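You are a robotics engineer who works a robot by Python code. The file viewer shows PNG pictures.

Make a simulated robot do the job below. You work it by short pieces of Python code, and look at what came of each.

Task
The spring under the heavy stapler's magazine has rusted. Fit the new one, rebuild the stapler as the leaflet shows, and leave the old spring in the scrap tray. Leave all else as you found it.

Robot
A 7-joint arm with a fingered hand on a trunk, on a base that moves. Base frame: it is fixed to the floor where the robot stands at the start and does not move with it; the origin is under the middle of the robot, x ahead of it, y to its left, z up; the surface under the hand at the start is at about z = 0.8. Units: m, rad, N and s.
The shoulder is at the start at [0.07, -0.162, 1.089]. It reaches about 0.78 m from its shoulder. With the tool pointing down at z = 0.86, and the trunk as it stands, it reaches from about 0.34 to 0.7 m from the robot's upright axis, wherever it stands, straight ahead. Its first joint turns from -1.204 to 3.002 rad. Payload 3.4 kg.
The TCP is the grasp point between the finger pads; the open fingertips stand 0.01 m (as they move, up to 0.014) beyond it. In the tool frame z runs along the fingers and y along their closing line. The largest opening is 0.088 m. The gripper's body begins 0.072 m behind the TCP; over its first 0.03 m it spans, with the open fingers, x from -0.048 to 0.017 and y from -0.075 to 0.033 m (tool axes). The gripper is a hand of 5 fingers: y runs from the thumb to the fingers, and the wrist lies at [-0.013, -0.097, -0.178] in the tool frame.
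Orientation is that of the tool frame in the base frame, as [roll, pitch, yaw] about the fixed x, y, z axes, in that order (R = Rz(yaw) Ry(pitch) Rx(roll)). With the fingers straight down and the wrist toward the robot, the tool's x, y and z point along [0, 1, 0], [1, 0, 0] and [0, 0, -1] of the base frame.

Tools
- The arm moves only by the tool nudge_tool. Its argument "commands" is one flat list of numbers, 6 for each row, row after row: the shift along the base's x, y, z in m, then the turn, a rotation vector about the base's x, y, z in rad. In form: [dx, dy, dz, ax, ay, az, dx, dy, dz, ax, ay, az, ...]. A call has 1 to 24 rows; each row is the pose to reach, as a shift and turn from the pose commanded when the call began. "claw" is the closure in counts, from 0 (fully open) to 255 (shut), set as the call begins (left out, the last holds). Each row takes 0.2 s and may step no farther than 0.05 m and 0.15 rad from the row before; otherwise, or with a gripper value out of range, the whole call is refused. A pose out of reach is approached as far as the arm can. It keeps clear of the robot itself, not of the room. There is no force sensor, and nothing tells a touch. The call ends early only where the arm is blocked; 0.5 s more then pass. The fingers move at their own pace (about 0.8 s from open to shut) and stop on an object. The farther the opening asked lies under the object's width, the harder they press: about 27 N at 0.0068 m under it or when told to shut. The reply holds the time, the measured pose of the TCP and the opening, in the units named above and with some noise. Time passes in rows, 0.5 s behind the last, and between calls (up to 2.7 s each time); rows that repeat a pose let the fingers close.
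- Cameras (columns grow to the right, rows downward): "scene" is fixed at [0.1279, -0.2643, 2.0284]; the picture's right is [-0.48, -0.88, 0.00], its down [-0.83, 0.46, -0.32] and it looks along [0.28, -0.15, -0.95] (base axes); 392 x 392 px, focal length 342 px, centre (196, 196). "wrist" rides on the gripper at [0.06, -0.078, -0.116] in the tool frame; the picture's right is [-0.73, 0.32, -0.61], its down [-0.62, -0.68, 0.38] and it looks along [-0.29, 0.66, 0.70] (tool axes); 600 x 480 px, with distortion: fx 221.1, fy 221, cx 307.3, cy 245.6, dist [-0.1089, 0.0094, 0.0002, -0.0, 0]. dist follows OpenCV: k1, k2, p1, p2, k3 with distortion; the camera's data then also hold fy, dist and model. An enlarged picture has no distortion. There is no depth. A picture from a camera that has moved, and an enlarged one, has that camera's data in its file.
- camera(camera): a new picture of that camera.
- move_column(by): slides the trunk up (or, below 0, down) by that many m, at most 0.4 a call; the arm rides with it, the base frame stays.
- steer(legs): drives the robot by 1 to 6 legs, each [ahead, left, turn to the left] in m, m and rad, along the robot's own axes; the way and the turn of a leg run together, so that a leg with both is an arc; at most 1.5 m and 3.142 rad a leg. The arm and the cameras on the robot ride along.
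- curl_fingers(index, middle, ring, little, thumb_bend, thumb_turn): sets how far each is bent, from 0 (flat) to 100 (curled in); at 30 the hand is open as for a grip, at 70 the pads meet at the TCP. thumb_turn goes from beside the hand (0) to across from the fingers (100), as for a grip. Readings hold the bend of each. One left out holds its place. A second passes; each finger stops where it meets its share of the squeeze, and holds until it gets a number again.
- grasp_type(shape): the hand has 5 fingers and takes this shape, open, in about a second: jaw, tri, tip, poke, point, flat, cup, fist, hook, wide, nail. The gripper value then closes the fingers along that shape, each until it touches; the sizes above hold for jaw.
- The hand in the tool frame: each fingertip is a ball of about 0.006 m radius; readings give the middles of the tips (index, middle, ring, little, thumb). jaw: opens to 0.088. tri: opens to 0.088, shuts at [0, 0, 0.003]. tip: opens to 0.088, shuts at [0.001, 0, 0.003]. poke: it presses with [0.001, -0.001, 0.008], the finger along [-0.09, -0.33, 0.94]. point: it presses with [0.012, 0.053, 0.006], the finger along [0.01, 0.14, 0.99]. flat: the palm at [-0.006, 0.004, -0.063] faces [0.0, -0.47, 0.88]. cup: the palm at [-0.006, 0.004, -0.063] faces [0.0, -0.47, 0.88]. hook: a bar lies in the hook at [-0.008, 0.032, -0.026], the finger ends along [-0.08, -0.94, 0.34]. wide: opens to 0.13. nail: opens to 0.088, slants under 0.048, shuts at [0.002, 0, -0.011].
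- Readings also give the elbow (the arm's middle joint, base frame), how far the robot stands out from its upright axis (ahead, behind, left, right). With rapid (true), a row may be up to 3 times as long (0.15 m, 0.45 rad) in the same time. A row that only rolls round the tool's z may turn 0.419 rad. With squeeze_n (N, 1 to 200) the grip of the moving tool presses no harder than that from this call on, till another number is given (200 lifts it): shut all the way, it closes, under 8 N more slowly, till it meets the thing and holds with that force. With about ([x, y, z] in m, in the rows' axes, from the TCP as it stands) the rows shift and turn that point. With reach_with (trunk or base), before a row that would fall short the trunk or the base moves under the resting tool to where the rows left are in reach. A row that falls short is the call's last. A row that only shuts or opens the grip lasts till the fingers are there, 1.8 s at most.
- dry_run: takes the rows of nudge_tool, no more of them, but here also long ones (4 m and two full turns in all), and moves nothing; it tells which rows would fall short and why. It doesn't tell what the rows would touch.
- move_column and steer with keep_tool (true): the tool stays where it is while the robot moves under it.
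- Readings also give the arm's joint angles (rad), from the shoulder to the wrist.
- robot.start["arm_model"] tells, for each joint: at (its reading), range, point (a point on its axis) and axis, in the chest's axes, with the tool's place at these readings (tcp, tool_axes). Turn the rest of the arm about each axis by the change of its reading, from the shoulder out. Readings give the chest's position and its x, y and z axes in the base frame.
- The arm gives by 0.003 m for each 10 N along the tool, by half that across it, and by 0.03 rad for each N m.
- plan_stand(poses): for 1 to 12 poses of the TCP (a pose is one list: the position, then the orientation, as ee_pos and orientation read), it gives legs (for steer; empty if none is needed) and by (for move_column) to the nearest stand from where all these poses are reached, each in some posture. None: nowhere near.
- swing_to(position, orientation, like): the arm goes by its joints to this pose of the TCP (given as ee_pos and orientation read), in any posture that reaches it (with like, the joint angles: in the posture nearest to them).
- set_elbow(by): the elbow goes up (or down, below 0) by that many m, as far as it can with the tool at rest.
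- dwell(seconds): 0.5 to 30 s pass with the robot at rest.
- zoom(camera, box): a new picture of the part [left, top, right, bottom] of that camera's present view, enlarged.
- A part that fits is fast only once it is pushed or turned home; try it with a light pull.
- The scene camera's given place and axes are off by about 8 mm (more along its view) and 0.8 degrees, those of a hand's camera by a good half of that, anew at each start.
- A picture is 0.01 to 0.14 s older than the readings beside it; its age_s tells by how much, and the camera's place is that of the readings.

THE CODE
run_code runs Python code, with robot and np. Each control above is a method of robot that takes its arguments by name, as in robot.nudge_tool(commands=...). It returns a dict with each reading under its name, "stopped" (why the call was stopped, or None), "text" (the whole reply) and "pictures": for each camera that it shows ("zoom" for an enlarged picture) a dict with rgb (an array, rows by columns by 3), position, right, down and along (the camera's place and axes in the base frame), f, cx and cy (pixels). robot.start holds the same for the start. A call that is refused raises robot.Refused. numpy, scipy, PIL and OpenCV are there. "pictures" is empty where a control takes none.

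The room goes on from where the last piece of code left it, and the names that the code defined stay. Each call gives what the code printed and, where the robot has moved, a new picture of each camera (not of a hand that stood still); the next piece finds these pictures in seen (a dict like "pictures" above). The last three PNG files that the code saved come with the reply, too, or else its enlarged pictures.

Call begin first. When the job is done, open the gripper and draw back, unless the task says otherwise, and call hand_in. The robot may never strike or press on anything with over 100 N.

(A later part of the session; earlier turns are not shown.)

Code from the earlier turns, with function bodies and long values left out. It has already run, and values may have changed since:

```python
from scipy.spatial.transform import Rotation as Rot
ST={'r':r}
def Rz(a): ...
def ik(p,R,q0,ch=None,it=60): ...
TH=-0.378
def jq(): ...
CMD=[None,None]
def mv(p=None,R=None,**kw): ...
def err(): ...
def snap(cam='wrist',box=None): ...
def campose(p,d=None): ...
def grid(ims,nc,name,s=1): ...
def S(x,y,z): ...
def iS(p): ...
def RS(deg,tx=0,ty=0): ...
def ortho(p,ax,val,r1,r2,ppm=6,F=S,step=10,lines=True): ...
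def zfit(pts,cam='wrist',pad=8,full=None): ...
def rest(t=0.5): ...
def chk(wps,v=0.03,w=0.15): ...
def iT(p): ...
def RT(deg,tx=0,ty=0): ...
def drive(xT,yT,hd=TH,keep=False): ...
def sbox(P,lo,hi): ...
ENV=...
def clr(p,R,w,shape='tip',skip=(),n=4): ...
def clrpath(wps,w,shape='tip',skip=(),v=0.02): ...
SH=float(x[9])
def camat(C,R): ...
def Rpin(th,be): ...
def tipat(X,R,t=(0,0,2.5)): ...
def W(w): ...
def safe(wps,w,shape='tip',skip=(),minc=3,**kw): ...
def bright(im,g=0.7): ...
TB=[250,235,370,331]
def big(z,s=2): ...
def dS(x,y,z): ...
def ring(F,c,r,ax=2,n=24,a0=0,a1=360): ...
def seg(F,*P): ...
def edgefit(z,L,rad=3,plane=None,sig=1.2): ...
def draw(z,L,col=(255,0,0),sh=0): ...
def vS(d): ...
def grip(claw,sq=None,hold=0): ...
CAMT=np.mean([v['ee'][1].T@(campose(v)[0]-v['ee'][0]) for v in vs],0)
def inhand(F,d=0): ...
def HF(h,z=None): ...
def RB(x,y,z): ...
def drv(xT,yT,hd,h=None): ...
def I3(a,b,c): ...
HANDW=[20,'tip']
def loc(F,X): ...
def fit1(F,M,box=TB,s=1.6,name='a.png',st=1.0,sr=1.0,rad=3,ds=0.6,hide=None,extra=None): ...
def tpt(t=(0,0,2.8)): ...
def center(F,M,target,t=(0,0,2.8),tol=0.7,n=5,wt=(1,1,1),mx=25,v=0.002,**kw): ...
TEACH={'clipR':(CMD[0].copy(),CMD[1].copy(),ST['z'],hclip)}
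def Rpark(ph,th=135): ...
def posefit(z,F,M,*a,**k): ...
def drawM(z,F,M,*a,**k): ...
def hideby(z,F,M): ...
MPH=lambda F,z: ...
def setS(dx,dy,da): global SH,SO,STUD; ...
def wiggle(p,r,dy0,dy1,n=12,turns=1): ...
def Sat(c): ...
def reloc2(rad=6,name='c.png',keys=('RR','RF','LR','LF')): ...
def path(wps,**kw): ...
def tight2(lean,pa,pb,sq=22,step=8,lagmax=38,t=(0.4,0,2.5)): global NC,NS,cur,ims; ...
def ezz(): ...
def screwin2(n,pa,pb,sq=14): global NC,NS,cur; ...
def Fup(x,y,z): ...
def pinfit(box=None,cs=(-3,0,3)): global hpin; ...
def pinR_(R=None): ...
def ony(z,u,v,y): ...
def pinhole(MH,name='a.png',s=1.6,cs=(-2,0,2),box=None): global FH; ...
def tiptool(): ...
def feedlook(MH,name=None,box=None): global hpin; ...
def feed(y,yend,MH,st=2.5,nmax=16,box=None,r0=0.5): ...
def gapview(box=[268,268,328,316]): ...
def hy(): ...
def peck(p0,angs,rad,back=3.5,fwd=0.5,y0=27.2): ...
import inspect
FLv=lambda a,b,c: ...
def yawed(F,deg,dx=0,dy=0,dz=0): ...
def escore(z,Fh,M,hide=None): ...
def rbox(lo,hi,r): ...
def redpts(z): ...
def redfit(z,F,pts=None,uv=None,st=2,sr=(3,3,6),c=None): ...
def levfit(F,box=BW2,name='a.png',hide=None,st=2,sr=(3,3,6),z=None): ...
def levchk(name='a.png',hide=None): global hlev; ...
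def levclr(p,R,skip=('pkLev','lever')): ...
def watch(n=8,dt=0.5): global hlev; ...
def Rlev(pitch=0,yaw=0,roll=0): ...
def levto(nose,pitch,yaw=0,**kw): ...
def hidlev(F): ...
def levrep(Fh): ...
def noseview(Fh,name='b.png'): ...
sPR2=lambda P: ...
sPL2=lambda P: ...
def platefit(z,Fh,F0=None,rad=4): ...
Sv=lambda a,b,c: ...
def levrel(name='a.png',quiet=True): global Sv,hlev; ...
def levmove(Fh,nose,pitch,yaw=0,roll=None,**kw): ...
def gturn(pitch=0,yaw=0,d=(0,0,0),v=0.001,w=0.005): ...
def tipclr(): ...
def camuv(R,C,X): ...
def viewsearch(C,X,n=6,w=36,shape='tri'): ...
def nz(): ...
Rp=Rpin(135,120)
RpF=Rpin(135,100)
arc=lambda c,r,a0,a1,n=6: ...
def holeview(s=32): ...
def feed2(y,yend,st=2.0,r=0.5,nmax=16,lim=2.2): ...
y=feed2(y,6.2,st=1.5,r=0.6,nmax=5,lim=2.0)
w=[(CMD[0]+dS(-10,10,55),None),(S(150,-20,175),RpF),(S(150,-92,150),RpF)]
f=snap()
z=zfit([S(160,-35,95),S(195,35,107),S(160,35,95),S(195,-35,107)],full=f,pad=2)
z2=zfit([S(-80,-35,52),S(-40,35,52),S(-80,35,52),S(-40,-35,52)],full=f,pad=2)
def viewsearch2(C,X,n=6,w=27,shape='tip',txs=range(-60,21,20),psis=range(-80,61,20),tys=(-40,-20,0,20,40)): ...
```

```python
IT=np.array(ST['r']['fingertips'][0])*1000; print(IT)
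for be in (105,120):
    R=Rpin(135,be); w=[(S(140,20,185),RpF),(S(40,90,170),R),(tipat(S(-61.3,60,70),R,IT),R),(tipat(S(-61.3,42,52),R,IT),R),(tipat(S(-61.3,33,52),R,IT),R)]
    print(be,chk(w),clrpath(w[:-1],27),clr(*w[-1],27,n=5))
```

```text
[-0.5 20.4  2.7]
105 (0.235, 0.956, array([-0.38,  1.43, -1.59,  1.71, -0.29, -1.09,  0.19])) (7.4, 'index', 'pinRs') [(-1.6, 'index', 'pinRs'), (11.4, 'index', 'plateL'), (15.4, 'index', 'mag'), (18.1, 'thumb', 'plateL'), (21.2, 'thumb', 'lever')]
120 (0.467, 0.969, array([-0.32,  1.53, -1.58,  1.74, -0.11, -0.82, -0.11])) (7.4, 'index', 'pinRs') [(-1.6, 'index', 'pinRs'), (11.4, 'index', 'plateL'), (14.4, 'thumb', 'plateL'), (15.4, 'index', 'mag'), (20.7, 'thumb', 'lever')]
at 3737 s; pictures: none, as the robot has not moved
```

```python
safe(w[:-1],27,v=0.02); rest()
FpR=Sat((-61.3,23,52)); Fh=fit1(FpR,MPH,box=[225,235,345,331],s=2,sr=0.3,st=1.2,rad=4,name=None); print(ST['fit'],iS(Fh(0,0,0)),loc(Fh,tpt(IT)))
zb=ST['zb']; grid([bright(zb['rgb'])],1,'a.png')
```

```text
[ 0.   3.8 -0.2  0.1  0.  -0. ] [-61.288   26.826   51.8044] [ 2.4243 17.6304  1.2751]
at 3742 s; pictures: scene, wrist, a.png
```

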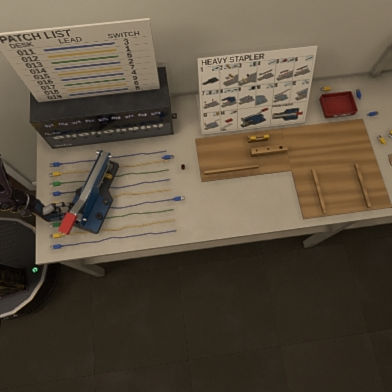

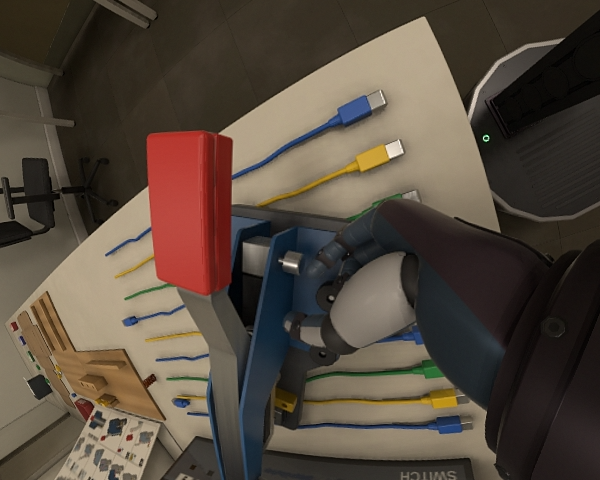

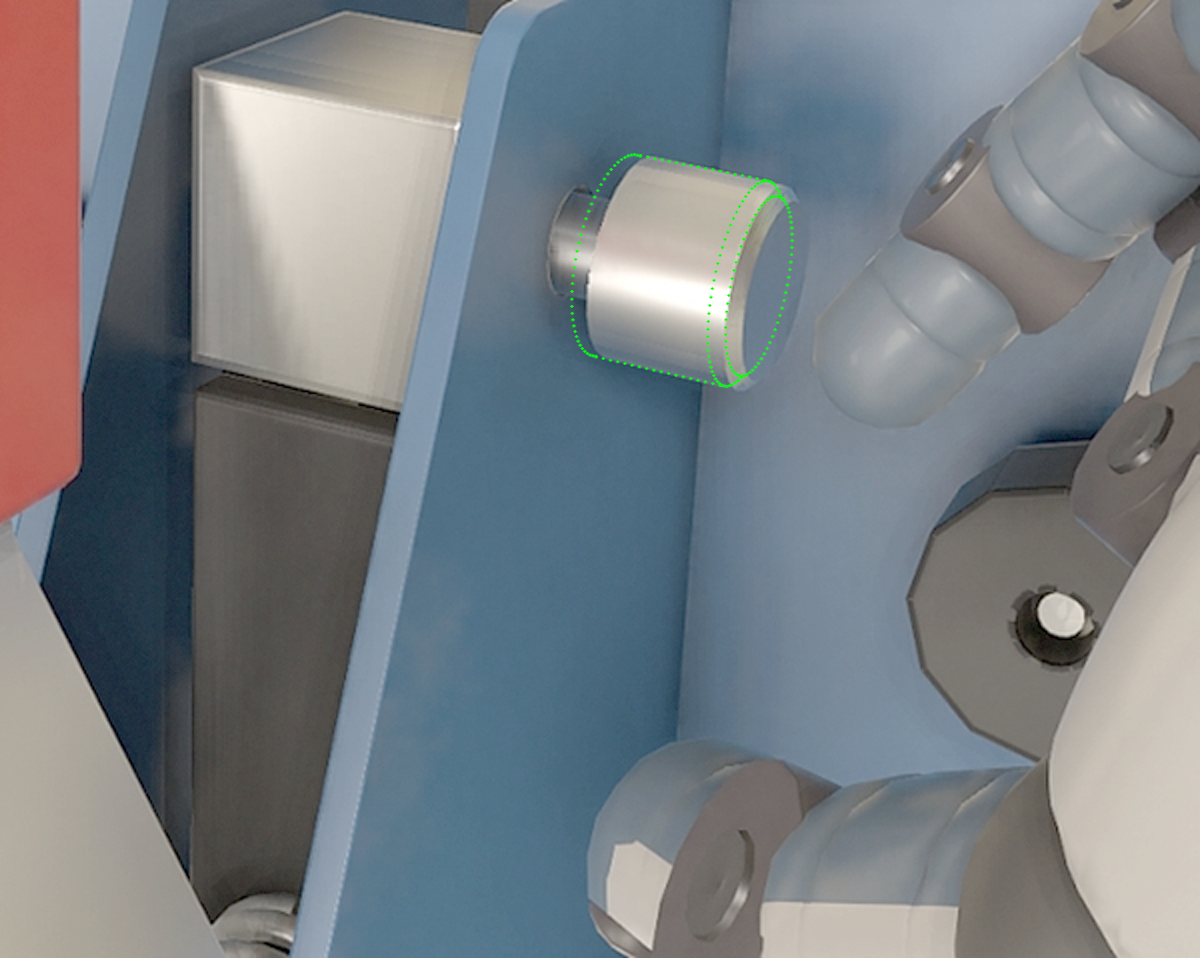

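```python
FpR=Sat((-61.3,28,52)); R=CMD[1]
w=[(tipat(S(-61.3,42,52),R),R)]; print(chk(w),clr(*w[0],27),clr(tipat(S(-61.3,23,52),R),R,14)); mv(w[0][0],v=0.004); rest()
Fh=center(FpR,MPH,(0,8,0),n=2,box=TB,sr=0.3,st=0.9,name=None); Fh=center(Fh,MPH,(0,2,0),box=TB,sr=0.3,st=0.7,tol=0.7,n=4); print(iS(Fh(0,0,0)))
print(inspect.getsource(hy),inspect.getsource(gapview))
```

```text
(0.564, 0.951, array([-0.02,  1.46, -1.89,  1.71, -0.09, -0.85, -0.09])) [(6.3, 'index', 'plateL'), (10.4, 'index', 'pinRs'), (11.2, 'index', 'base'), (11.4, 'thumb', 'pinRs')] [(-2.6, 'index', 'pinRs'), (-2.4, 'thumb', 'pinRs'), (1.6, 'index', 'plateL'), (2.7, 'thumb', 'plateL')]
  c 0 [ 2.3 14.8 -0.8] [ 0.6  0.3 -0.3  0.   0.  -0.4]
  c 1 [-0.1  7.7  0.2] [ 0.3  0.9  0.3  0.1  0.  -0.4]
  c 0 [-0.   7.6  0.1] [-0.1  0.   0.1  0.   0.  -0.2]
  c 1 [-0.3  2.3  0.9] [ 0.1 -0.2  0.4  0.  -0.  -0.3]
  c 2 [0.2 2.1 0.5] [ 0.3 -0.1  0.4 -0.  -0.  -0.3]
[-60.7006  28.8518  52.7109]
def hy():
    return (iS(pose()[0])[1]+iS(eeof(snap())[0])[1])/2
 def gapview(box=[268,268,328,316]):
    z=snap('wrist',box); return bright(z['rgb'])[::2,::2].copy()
at 3747 s; pictures: scene, wrist, a.png
```

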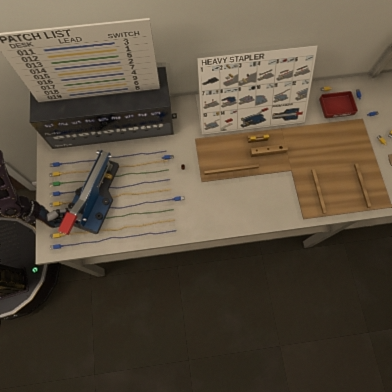

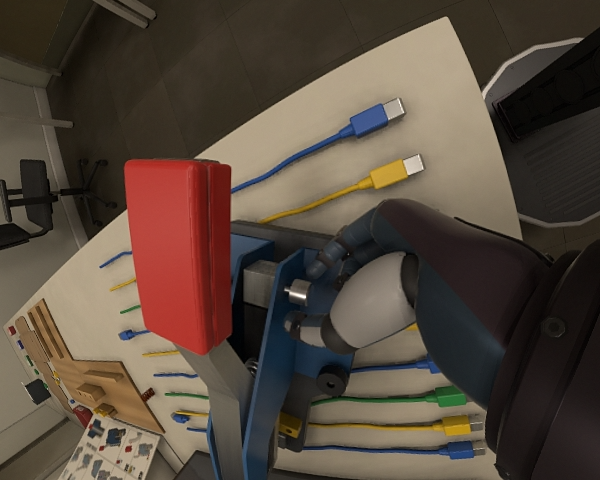

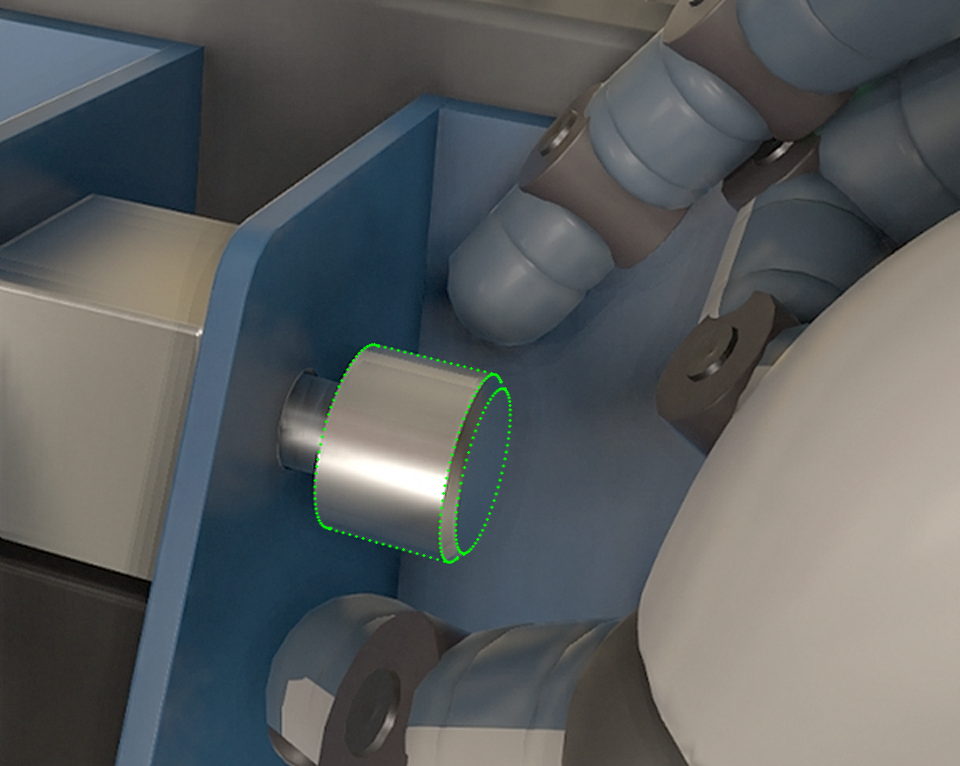

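```python
grip(255,sq=20); HANDW[0]=14; p0=CMD[0].copy(); y0=hy(); ims=[gapview()]; print(y0,vS(err()[0]))
mv(p0+dS(0,0,-1.5),v=0.001)
for dy in (1.5,3,4.5,6):
    mv(p0+dS(0,-dy,-1.5),v=0.001); yy=hy(); e=vS(err()[0]); ims.append(gapview()); print(dy,round(y0-yy,1),e)
    if dy-(y0-yy)>2.2: break
grid(ims,5,'a.png')
```

```text
grip 0.0138 [66.0, 95.0, 96.0, 97.0, 64.0, 100.0] [[0.0016, 0.0103, 0.0031], [-0.007, -0.0029, -0.0424], [0.0007, -0.0119, 0.0015]]
31.785721737572842 [1.5 0.3 1.3]
1.5 0.8 [1.9 1.4 0.9]
3 1.9 [2.6 1.3 1.2]
4.5 2.1 [2.5 2.6 1.3]
at 3751 s; pictures: scene, wrist, a.png
```

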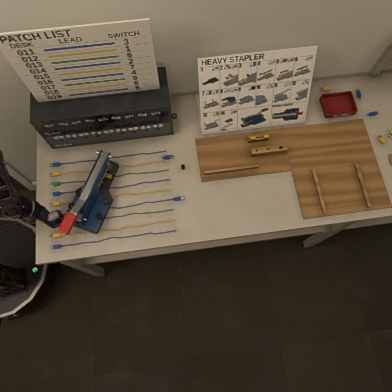

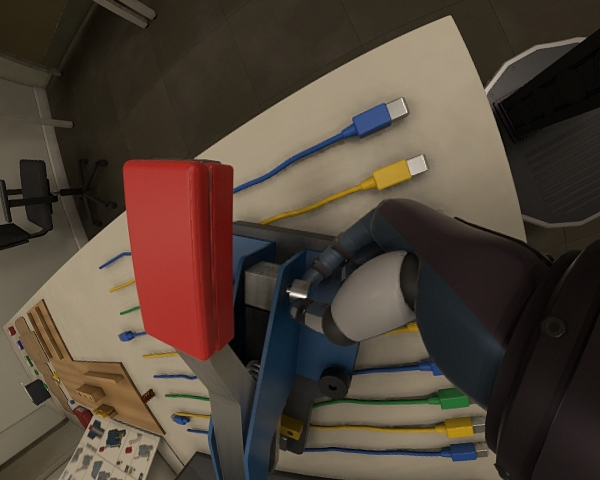

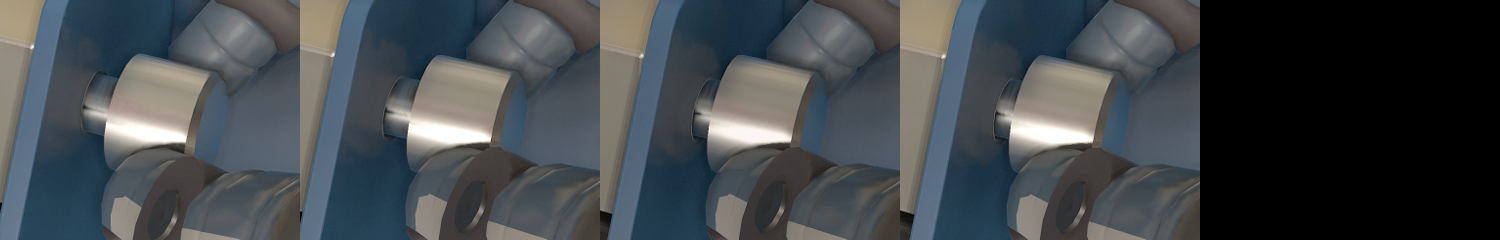

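```python
p1=p0+dS(0,-4.5,0); mv(p1+dS(0,3,-1.5),v=0.002); ok=peck(p1,(-90,-45,-135,0,180),3.3,y0=29.7); print(ok)
```

```text
3.3 -90 29.9 [1.2 3.4 0.7]
3.3 -45 29.1 [0.4 2.5 0.8]
3.3 -135 29.5 [2.7 2.4 0.4]
3.3 0 29.6 [0.6 3.1 0.3]
3.3 180 29.2 [ 3.8  2.9 -0.1]
False
at 3767 s; pictures: scene, wrist, a.png
```

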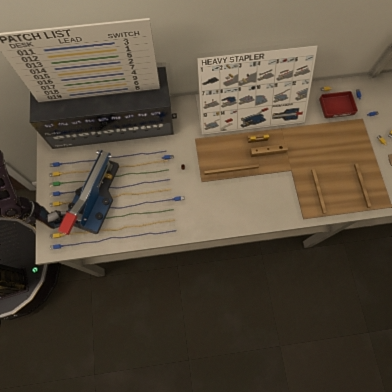

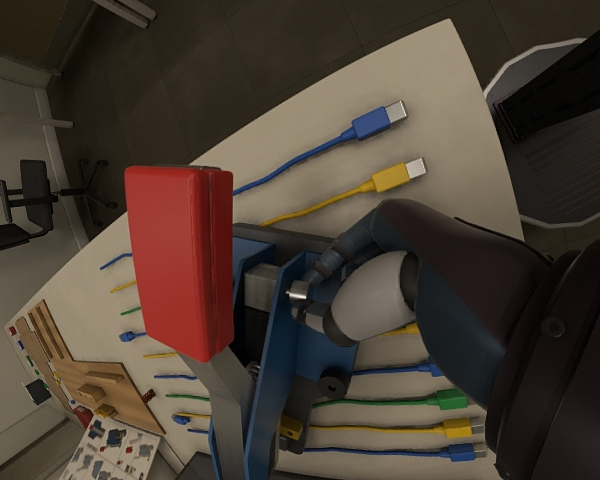

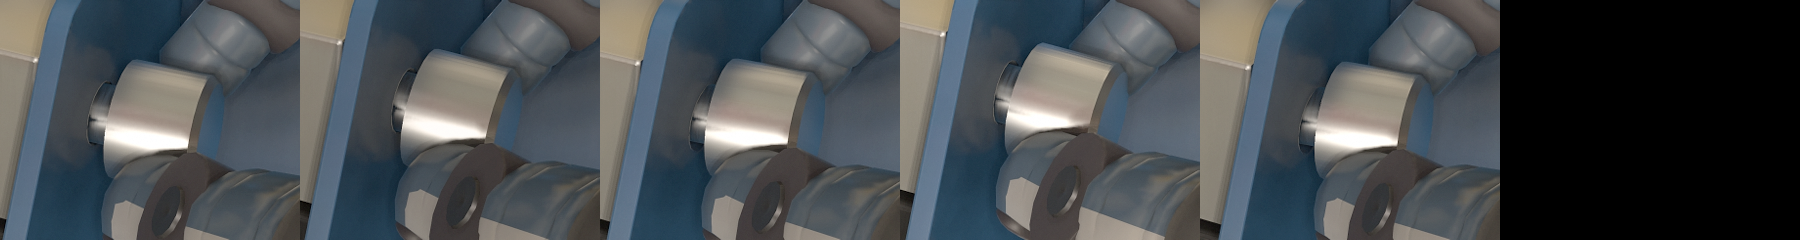

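```python
mv(p1+dS(0,3.5,0),v=0.002); print(hy(),vS(err()[0])); p2=p1+dS(0,1.3,0); ims=[]; ok=False
for r in (1.0,2.0,3.0,4.0):
    wiggle(p1+dS(0,2.5,0),r,-0.6,-1.5,n=12,turns=2); yy=hy(); print(r,round(yy,1),vS(err()[0])); 
    mv(p1+dS(0,-0.5,0),v=0.001); yy=hy(); print('   push',round(yy,1),vS(err()[0])); ims.append(gapview())
    if yy<28: ok=True; break
    mv(p1+dS(0,2.5,0),v=0.002)
grid(ims,4,'a.png'); print(ok)
```

```text
29.891843337224014 [ 1.2 -0.6  0. ]
1.0 30.3 [1.4 1.9 0.3]
   push 30.1 [1.4 3.1 0.5]
2.0 28.4 [0.8 0.5 0. ]
   push 28.0 [0.8 1.5 0.2]
True
at 3780 s; pictures: scene, wrist, a.png
```

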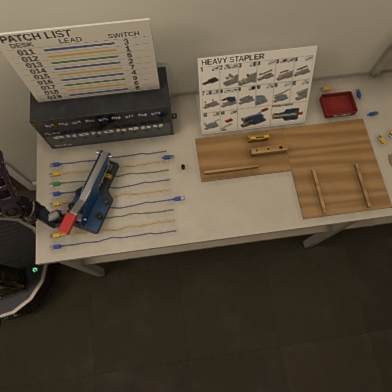

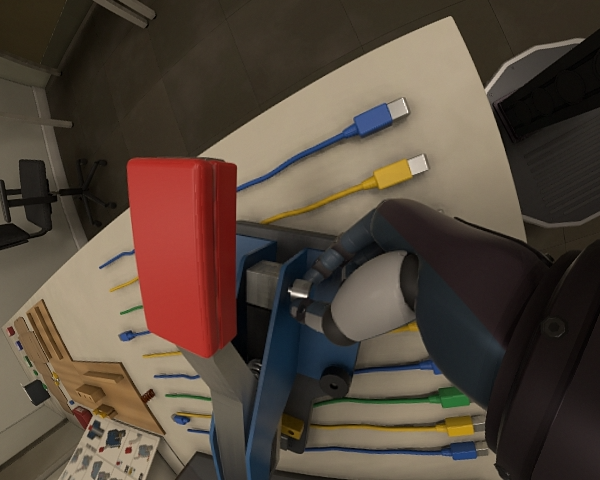

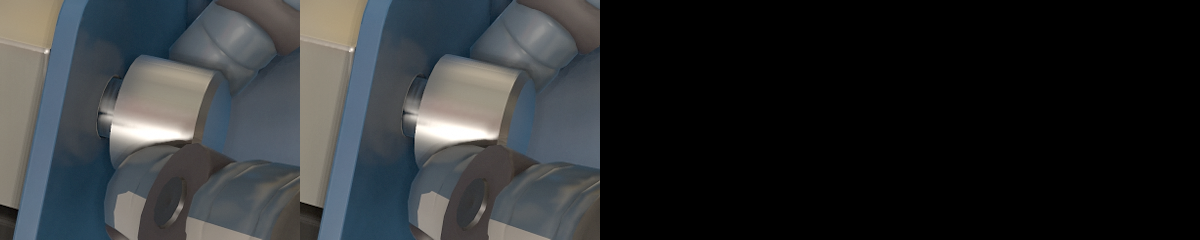

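```python
mv(p1+dS(0,2.0,0),v=0.002)
Fh=fit1(Sat((-60.7,27,52.5)),MPH,box=TB,sr=0.5,st=1.0,name=None); hpin=inhand(Fh); print(iS(Fh(0,0,0)))
MH3={'L':ring(I3,(0,0,0),4.35,1,n=24)*3+seg(I3,(-15,0,14.0),(30,0,29.95))+seg(I3,(-15,-3,14.0),(30,-3,29.95))}
BG=[262,262,332,318]
def gap():
    z=snap('wrist',BG); ST['z']=z; Fh,x=posefit(z,HF(hpin,z),MPH,0.6,1.0,rad=2); hd=hideby(z,Fh,MPH)
    Fo=lambda a,b,c:Fh(0,0,0)+dS(a,b-8,c); F1,x1=posefit(z,Fo,{'L':MH3['L'][:72]},(0.3,2,0.3),0.01,rad=2.5,hide=hd)
    zb=big(z,0.7); zb['rgb']=bright(zb['rgb']).copy(); drawM(zb,Fh,MPH); drawM(zb,F1,{'L':MH3['L'][:24]},(255,0,0),hd); ST['zb']=zb
    return round(float(loc(F1,Fh(0,0,0))[1]-6),1)
print(gap(),gap()); grid([ST['zb']['rgb']],1,'a.png',2)
```

```text
[-61.7738  25.3638  52.3065]
Traceback (most recent call last):
  File "code418", line 10, in <module>
    print(gap(),gap()); grid([ST['zb']['rgb']],1,'a.png',2)
          ~~~^^
  File "code418", line 7, in gap
    Fo=lambda a,b,c:Fh(0,0,0)+dS(a,b-8,c); F1,x1=posefit(z,Fo,{'L':MH3['L'][:72]},(0.3,2,0.3),0.01,rad=2.5,hide=hd)
                                                 ~~~~~~~^^^^^^^^^^^^^^^^^^^^^^^^^^^^^^^^^^^^^^^^^^^^^^^^^^^^^^^^^^^
  File "code71", line 3, in posefit
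    def posefit(z,F,M,*a,**k): return _posefit(z,F,M(F,z) if callable(M) else M,*a,**k)
                                      ~~~~~~~~^^^^^^^^^^^^^^^^^^^^^^^^^^^^^^^^^^^^^^^^^
  File "code51", line 37, in posefit
    Jm=Ju[:,:,:3].mean(0)*pri[:3]; Pi=np.linalg.pinv(Jm,1e-3)*pri[:3,None]; Gd=np.arange(-rad,rad+.01,0.2)*ppm; C=np.array([Pi@[a,b] for a in Gd for b in Gd])
                                      ~~~~~~~~~~~~~~^^^^^^^^^
numpy.linalg.LinAlgError: SVD did not converge
at 3781 s; pictures: scene, wrist, 4754_zoom.png, 4755_zoom.png
```

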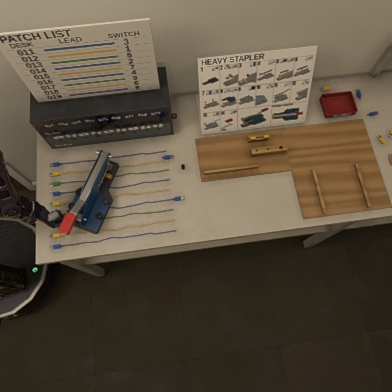

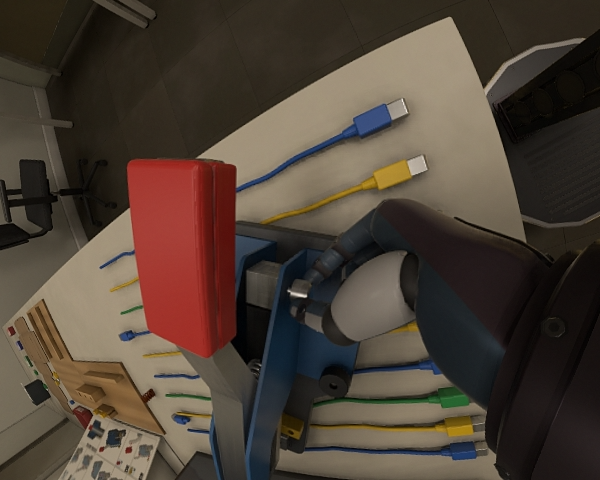

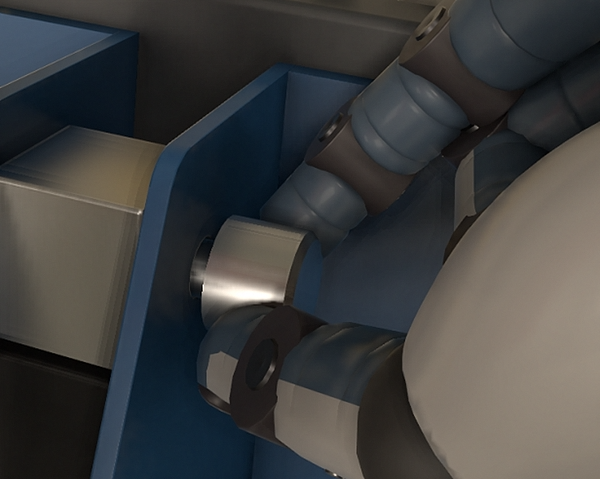

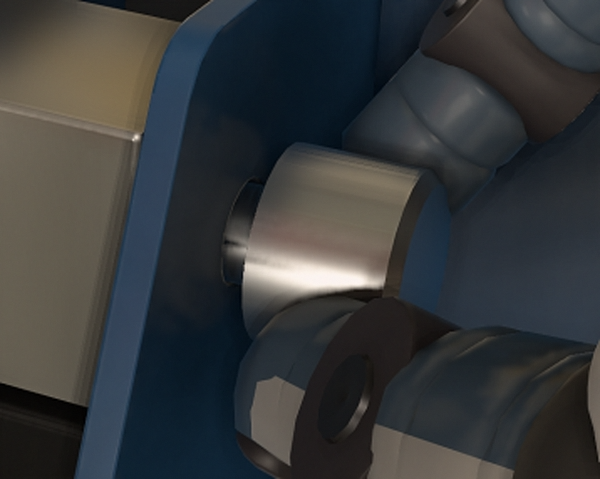

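```python
MTOP={'L':seg(I3,(-10,0,15.8),(14,0,24.3))+seg(I3,(-10,-3,15.8),(14,-3,24.3))}
def gap():
    z=snap('wrist',BG); ST['z']=z; Fh,x=posefit(z,HF(hpin,z),MPH,0.6,1.0,rad=2)
    o=Fh(0,0,0); L=[(o+dS(*(a-[0,8,0])),o+dS(*(b-[0,8,0]))) for a,b in MTOP['L']]; d=edgefit(z,L,rad=2.6,plane=(dS(0,1000,0),dS(1,0,0)))
    zb=big(z,0.7); zb['rgb']=bright(zb['rgb']).copy(); drawM(zb,Fh,MPH); draw(zb,L,sh=d); ST['zb']=zb
    return round(float(2-vS(d)[1]),1)
mv(p1+dS(0,0.5,0),v=0.001); g0=gap(); print(g0,gap(),vS(err()[0])); grid([ST['zb']['rgb']],1,'a.png',2)
```

```text
2.6 2.6 [3.  2.  0.4]
at 3781 s; pictures: scene, wrist, a.png
```

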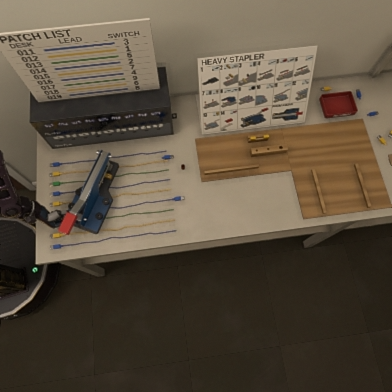

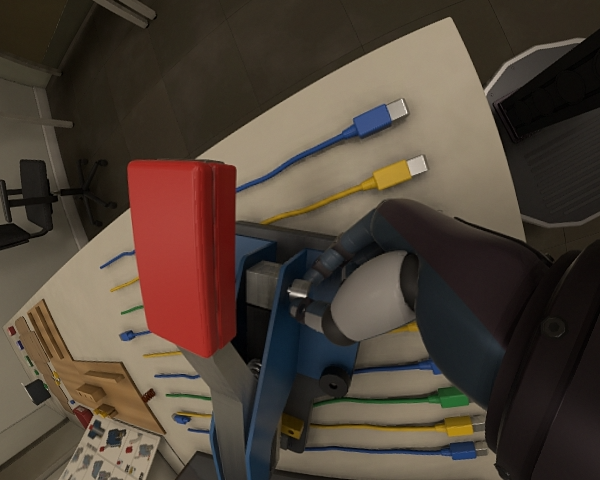

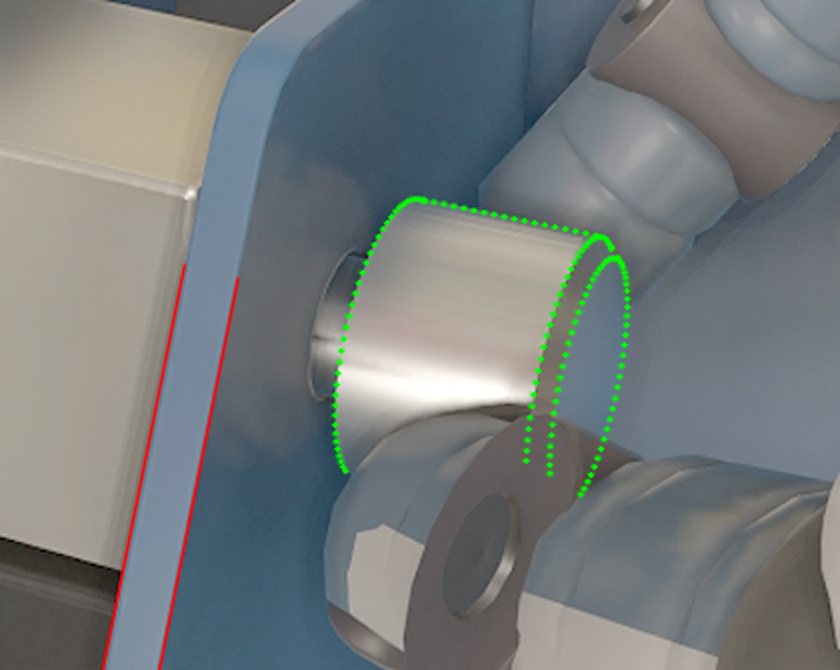

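```python
def peck2(offs,back=4.0,fwd=0.3,g0=2.6):
    for ox,oz in offs:
        o=dS(ox,0,oz)
        path([(p1+dS(0,back,0)+o,None),(p1+dS(0,back,0)+o,None),(p1+dS(0,fwd,0)+o,None)],v=0.0012); g=gap(); print((ox,oz),g,vS(err()[0]))
        if g<g0-0.9: return o
        mv(p1+dS(0,back,0)+o,v=0.002)
    return None
mv(p1+dS(0,4,0),v=0.002); o=peck2([(-1.5,3),(-4,3),(1.5,3),(-1.5,-5.5),(-5,-4),(2,-5),(-1.5,0),(-6,0)]); print(o); grid([ST['zb']['rgb']],1,'a.png',2)
```

```text
(-1.5, 3) 2.2 [ 1.8  1.3 -0.8]
(-4, 3) 2.8 [ 3.6  2.2 -1.6]
(1.5, 3) 2.6 [ 1.2  1.5 -1. ]
(-1.5, -5.5) 4.3 [1.6 2.3 1.5]
(-5, -4) 3.5 [4.4 2.4 0.8]
(2, -5) 3.8 [-0.1  2.   2.5]
(-1.5, 0) 2.7 [2.5 1.1 1.1]
(-6, 0) 4.1 [ 5.4  2.  -0.2]
None
at 3805 s; pictures: scene, wrist, a.png
```

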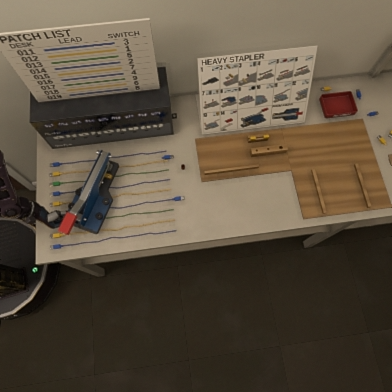

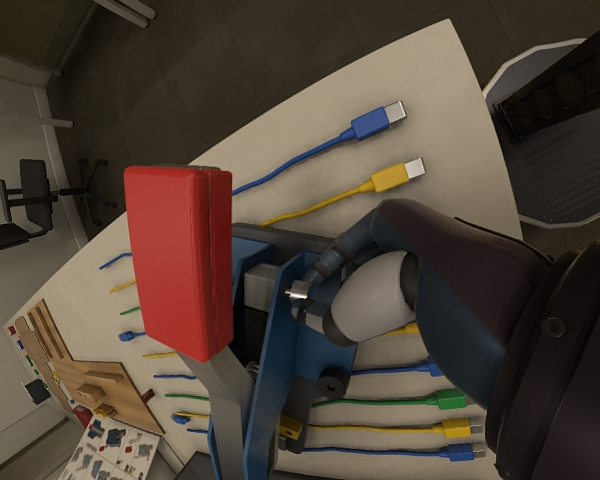

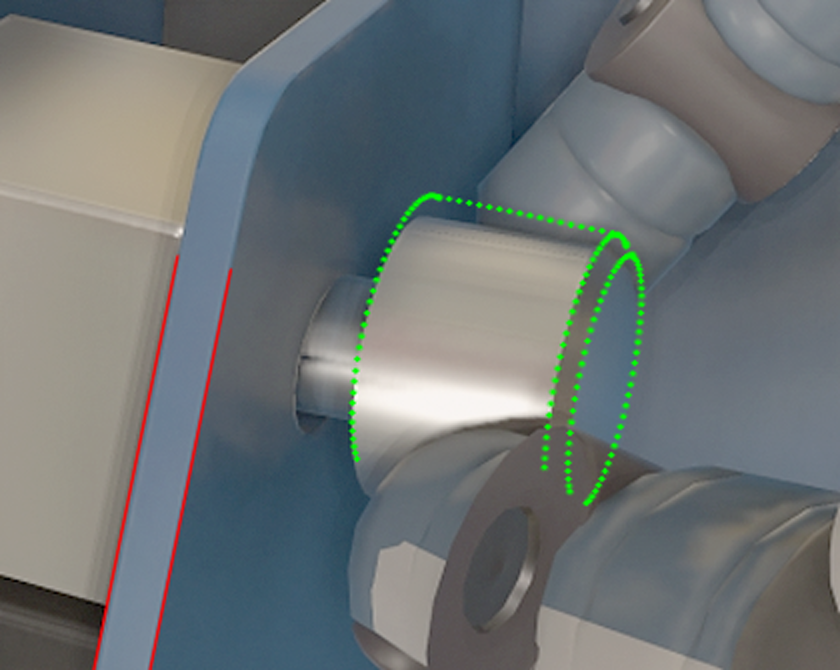

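```python
mv(p1+dS(-1,3.5,0),v=0.002); mv(p1+dS(-1,1.2,0),v=0.001); print(gap()); mv(p1+dS(-1,2.5,0),v=0.001); mv(claw=W(27),hold=1); HANDW[0]=27; mv(CMD[0]+dS(0,16,0),v=0.004); RpR=CMD[1].copy()
safe([(CMD[0]+dS(0,25,40),None),(S(-30,70,190),RpR)],27,v=0.02); print(jq())
for C in (S(-61,-70,230),S(-61,-110,200),S(-120,-60,200)):
    o=viewsearch2(C,S(-61,-16,52),n=3,txs=range(-40,61,20),psis=range(-100,81,20)); print()
```

```text
2.7
[ 0.173  1.976 -1.894  2.168  0.024 -0.822 -0.422]
(1.46, -100, 20, -20, 225, 375, (12.4, 'wrist', 'lever'), 0.4, [-88.0, -85.0, 86.0])
(1.84, -100, 20, 0, 126, 346, (14.4, 'wrist', 'lever'), 0.43, [-134.0, -89.0, 103.0])


(1.49, -100, 20, -20, 122, 339, (30.7, 'cam', 'lever'), 0.36, [-147.0, -75.0, 56.0])
(1.69, -100, 20, -40, 223, 367, (30.8, 'cam', 'lever'), 0.35, [-98.0, -74.0, 55.0])
(2.09, 60, -40, 0, 282, 138, (18.3, 'wrist', 'lever'), 0.28, [-31.0, -108.0, 93.0])
at 3812 s; pictures: scene, wrist, 4789_zoom.png
```

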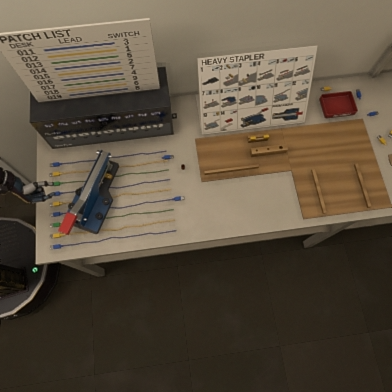

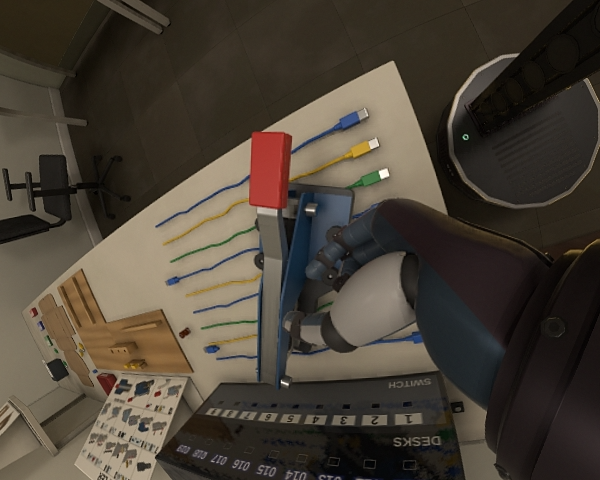

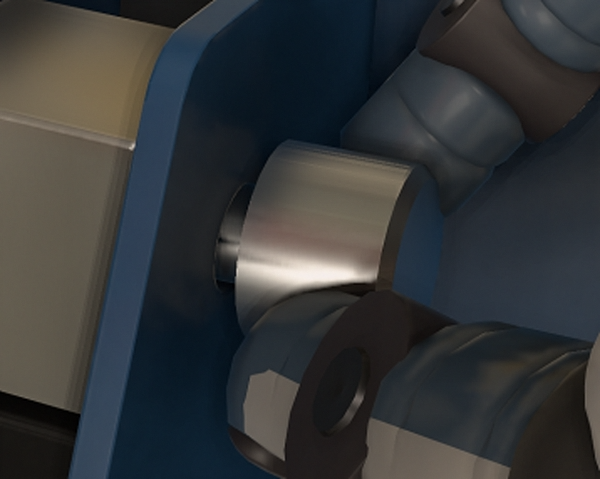

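```python
def leaveleft():
    safe([(RB(0.10,-0.62,1.05),Rp)],27,v=0.03); drive(0.16,0.79,TH+np.radians(10))
    safe([(RB(0.36,-0.48,1.07),Rpark(45)),(RB(0.42,-0.33,1.07),RT(50,0,0))],27)
print(iT(RB(0.10,-0.62,1.05)),chk([(RB(0.10,-0.62,1.05),Rp)]),clrpath([(RB(0.10,-0.62,1.05),Rp)],27))
leaveleft(); drv(0.165,0.25,0,1.26); print(jq())
for C in (S(-61,-170,56),S(-61,-150,75)):
    o=viewsearch2(C,S(-61,-16,52),n=5,txs=range(20,101,20),psis=range(-40,181,20)); print()
```

```text
[773.7821 162.3068 250.    ] (0.344, 1.1, array([-0.17,  2.18, -1.27,  2.07,  0.66, -0.6 , -0.83])) (57.0, 'wrist', 'leaflet')
base [ 0.4403  0.6713 -0.199 ] T [0.1615 0.7864]
base [ 0.2504  0.1727 -0.378 ] T [0.169  0.2529]
[ 1.168  1.578 -1.211  1.965  1.782 -0.922 -0.386]
(1.53, 100, 40, -40, 260, 155, (12.1, 'index', 'plateR'), 0.81, [24.0, -51.0, 71.0])
(1.55, 140, 60, -40, 266, 248, (8.4, 'middle', 'lever'), 0.79, [-44.0, -27.0, 87.0])
(1.6, 180, 80, -40, 241, 286, (21.0, 'thumb', 'plateR'), 0.76, [-93.0, -28.0, 77.0])
(1.85, 180, 100, -40, 181, 227, (11.0, 'index', 'lever'), 0.49, [-108.0, -45.0, 119.0])
(1.96, 100, 60, -40, 180, 188, (25.8, 'cam', 'table'), 0.38, [10.0, -53.0, 112.0])

(1.68, 120, 60, -40, 193, 209, (10.4, 'index', 'lever'), 0.66, [-18.0, -18.0, 123.0])
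(1.83, 100, 60, -20, 166, 243, (9.0, 'thumb', 'plateR'), 0.19, [2.0, -21.0, 107.0])
(1.86, 100, 60, -40, 134, 190, (26.4, 'thumb', 'plateR'), 0.47, [10.0, -33.0, 131.0])
(1.89, 140, 80, -40, 140, 219, (19.2, 'index', 'lever'), 0.44, [-61.0, -23.0, 150.0])
at 3827 s; pictures: scene, wrist
```

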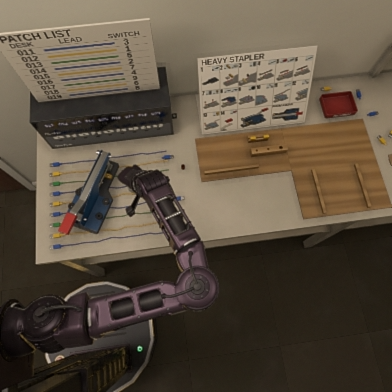

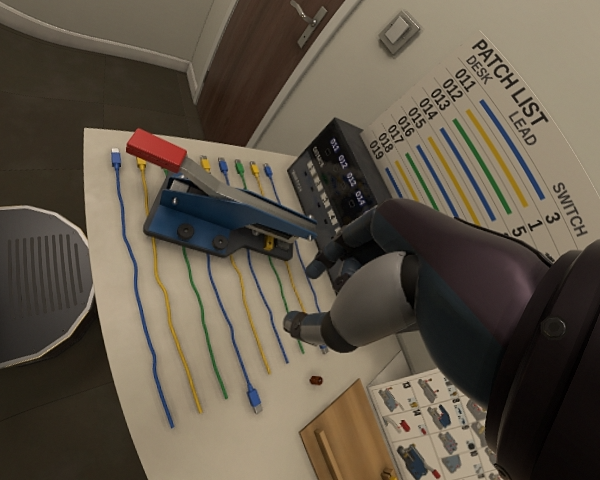

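```python
R=RS(75,0,5); w=[(camat(S(45,-10,335),R),R)]; print(chk(w),clrpath(w,27)); safe(w,27); rest(); r=reloc2(6); print(r)
if abs(r[2])<2: setS(*r[:3])
f=snap(); z=zfit([S(160,-35,95),S(195,35,107),S(160,35,95),S(195,-35,107)],full=f,pad=2); z2=zfit([S(-80,-35,52),S(-40,35,52),S(-80,35,52),S(-40,-35,52)],full=f,pad=2); print(iS(campose(z)[0]))
grid([ortho(z,'z',95,(155,200),(-35,35),12,step=5),ortho(z2,'z',52,(-85,-40),(-35,35),12,step=5)],2,'b.png')
R=RS(100,50,-40); p=camat(S(-61,-175,56),R); w=[(S(40,-100,220),RS(90,15,-10)),(p+dS(0,-15,60),R),(p,R)]; print(chk(w),clrpath(w,27),clr(p,R,27),iS(p))
```

```text
(0.417, 1.15, array([ 1.29,  0.73, -1.33,  1.3 ,  1.64, -1.  , -0.34])) (9.7, 'wrist', 'plateR')
fit2d [-0.85  0.82 -0.19] [-0.1  0.  -0.   0.  -0.1 -0.2  0.2  0.2]
[-0.852   0.8226 -0.1899]
stapler now off its first place by [-5.3 21.4  0. ] -7.47
[ 45.9189  -9.2593 331.082 ]
(0.29, 0.92, array([-0.08,  0.34,  0.22,  1.47,  1.98, -1.12, -2.42])) (14.6, 'wrist', 'plateR') [(18.8, 'index', 'plateR'), (22.4, 'index', 'lever'), (29.4, 'index', 'mag'), (31.4, 'cam', 'table')] [ 16.7974 -55.0461  91.0829]
at 3830 s; pictures: scene, wrist, c.png, b.png
```

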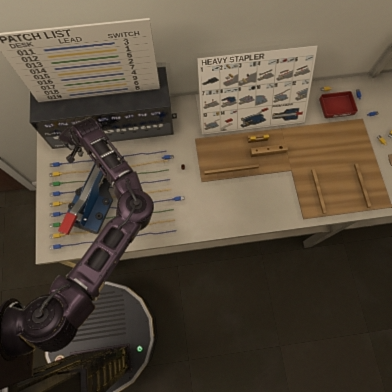

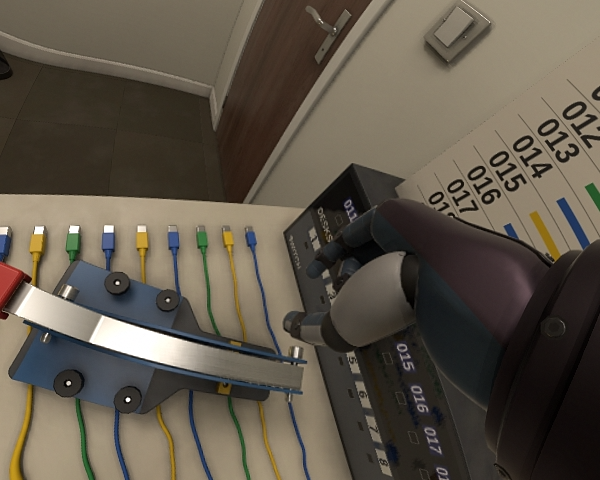

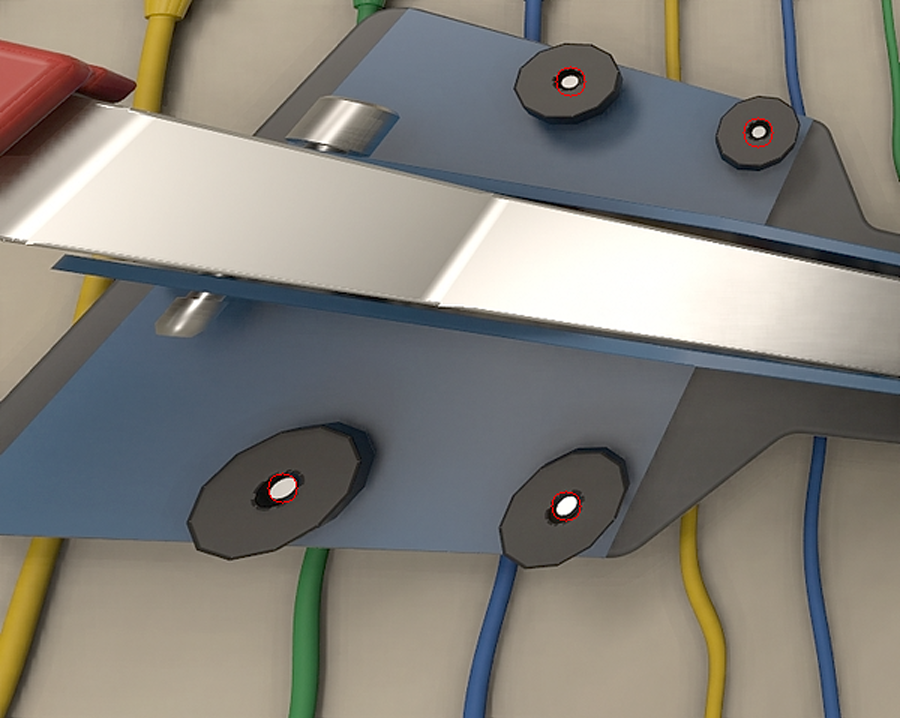

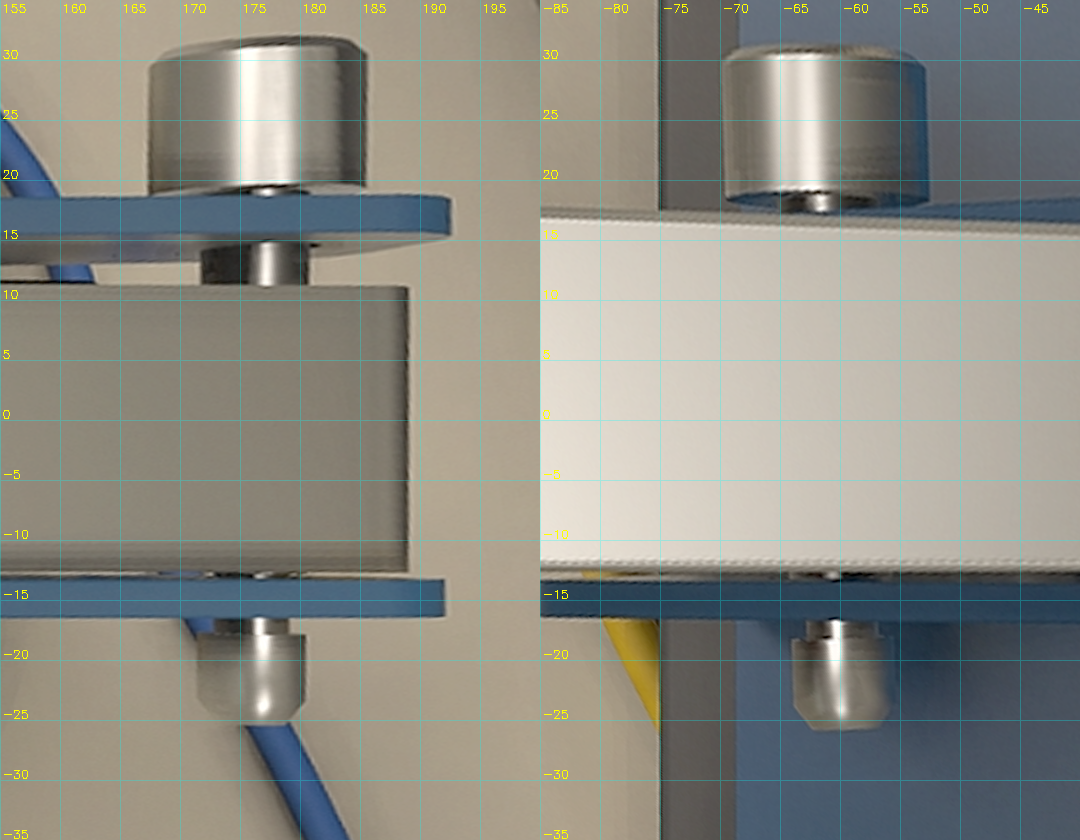

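```python
def axview(x0,z0,s=36,y=-16):
    f=snap(); z=zfit([S(x0+a,-20,z0+b) for a in(-12,12) for b in (-12,12)],full=f,pad=1); ST['z']=z; print(iS(campose(z)[0]).round(1)); return ortho(z,'y',y,(x0-10,x0+10),(z0-10,z0+10),s,step=2)
safe(w,27,minc=8,v=0.025); rest(); print(jq()); im1=axview(-61,52)
R=CMD[1]; w2=[(camat(S(176,-175,96),R),R)]; print(chk(w2),clrpath(w2,27)); grid([im1],1,'a.png')
```

```text
[-0.101  0.574 -0.077  1.477  2.34  -0.89  -2.609]
[ -61.8 -176.1   52.7]
(-0.055, 0.924, array([ 0.93,  0.47,  0.03,  0.12,  1.95, -1.41, -2.75])) (18.4, 'index', 'plateR')
at 3835 s; pictures: scene, wrist, a.png
```

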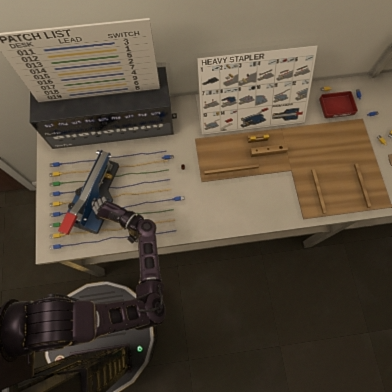

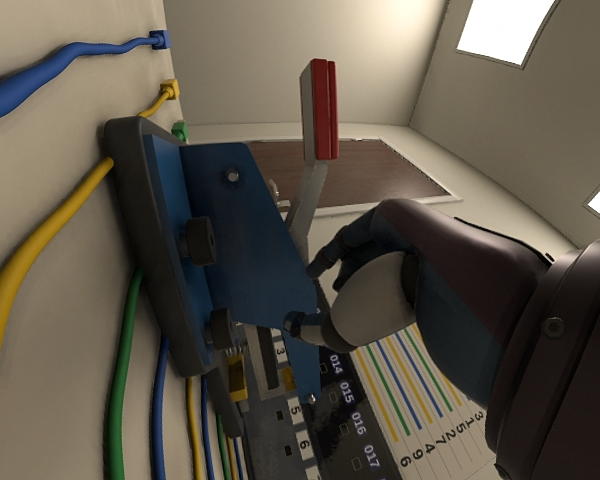

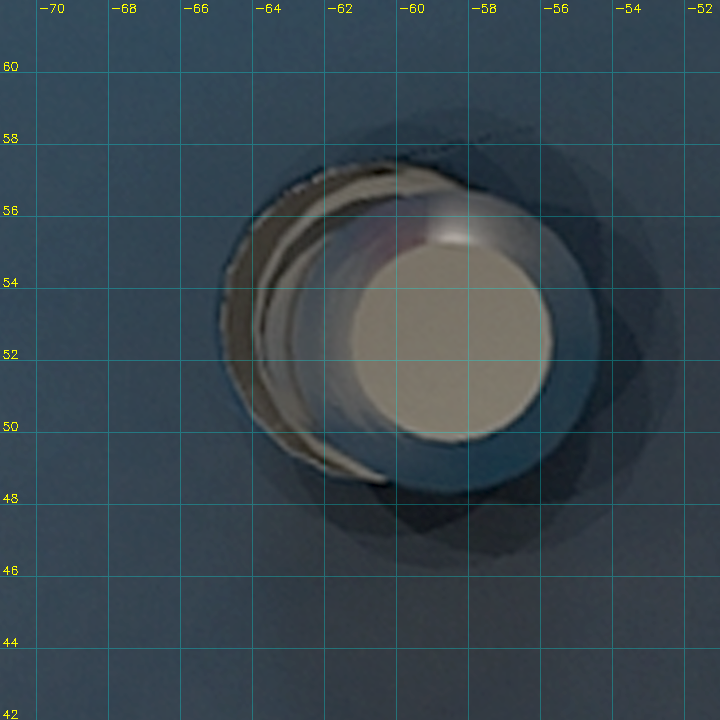

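```python
VIEWR=(CMD[0].copy(),CMD[1].copy())
safe([(CMD[0]+dS(0,-15,60),None),(S(40,-100,220),RS(90,15,-10))],27,minc=8); print(jq())
for psi,tx in ((0,27),(0,40),(0,50),(20,45),(40,45)):
    R=Rz(SH)@Rot.from_rotvec([0,np.radians(psi),0]).as_matrix()@Rz(-SH)@RS(0,tx); 
    for nm,(x0,z0) in (('rear',(-60.5,52.5)),('front',(176,95.3))):
        p=tipat(S(x0,-23,z0),R); w=[(p+dS(0,-50,90),R),(p+dS(0,-20,0),R),(p,R)]
        print(psi,tx,nm,chk(w),clr(p,R,18,skip=('pinRs','pinFs'),n=2),iS(p+R@CAMT).round())
print(TEACH['clipR'][4:])
```

```text
[ 0.494  1.309 -0.646  1.92   1.829 -0.721 -0.902]
0 27 rear (0.063, 0.968, array([-0.03,  0.69, -0.61,  2.14, -0.04, -1.1 ,  1.56])) [(1.8, 'index', 'plateR'), (2.5, 'thumb', 'plateR')] [-133.  -21.  183.]
0 27 front (0.464, 1.011, array([ 0.69,  0.74, -0.83,  1.35,  0.63, -0.77,  1.19])) [(1.8, 'index', 'plateR'), (2.5, 'thumb', 'plateR')] [103. -21. 226.]
0 40 rear (0.117, 0.949, array([-0.24,  0.58, -0.36,  2.08,  0.05, -0.76,  1.44])) [(1.7, 'index', 'plateR'), (2.6, 'thumb', 'plateR')] [-133.  -50.  180.]
0 40 front (0.653, 0.992, array([ 0.57,  0.74, -0.68,  1.31,  0.81, -0.56,  1.06])) [(1.7, 'index', 'plateR'), (2.6, 'thumb', 'plateR')] [103. -50. 223.]
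0 50 rear (0.188, 0.931, array([-0.33,  0.48, -0.21,  2.01,  0.27, -0.53,  1.22])) [(1.6, 'index', 'plateR'), (2.8, 'thumb', 'plateR')] [-133.  -72.  173.]
0 50 front (0.665, 0.973, array([ 0.52,  0.74, -0.66,  1.24,  1.11, -0.38,  0.86])) [(1.7, 'index', 'plateR'), (2.8, 'thumb', 'plateR')] [103. -72. 216.]
20 45 rear (0.221, 0.957, array([-0.03,  0.82, -0.54,  2.02,  0.48, -0.77,  1.65])) [(1.6, 'index', 'plateR'), (2.7, 'thumb', 'plateR')] [-86. -61. 194.]
20 45 front (0.545, 0.999, array([ 0.78,  0.74, -0.86,  1.06,  1.38, -0.71,  0.86])) [(1.6, 'index', 'plateR'), (2.7, 'thumb', 'plateR')] [150. -61. 237.]
40 45 rear (0.386, 0.961, array([ 0.31,  0.97, -0.87,  1.87,  1.01, -0.75,  1.65])) [(-1.0, 'ring', 'nutRR'), (1.6, 'index', 'plateR')] [-36. -61. 195.]
40 45 front (0.283, 1.003, array([ 1.03,  0.57, -1.03,  0.53,  1.75, -1.03,  0.63])) [(1.6, 'index', 'plateR'), (2.7, 'thumb', 'plateR')] [200. -61. 237.]
()
at 3837 s; pictures: scene, wrist
```

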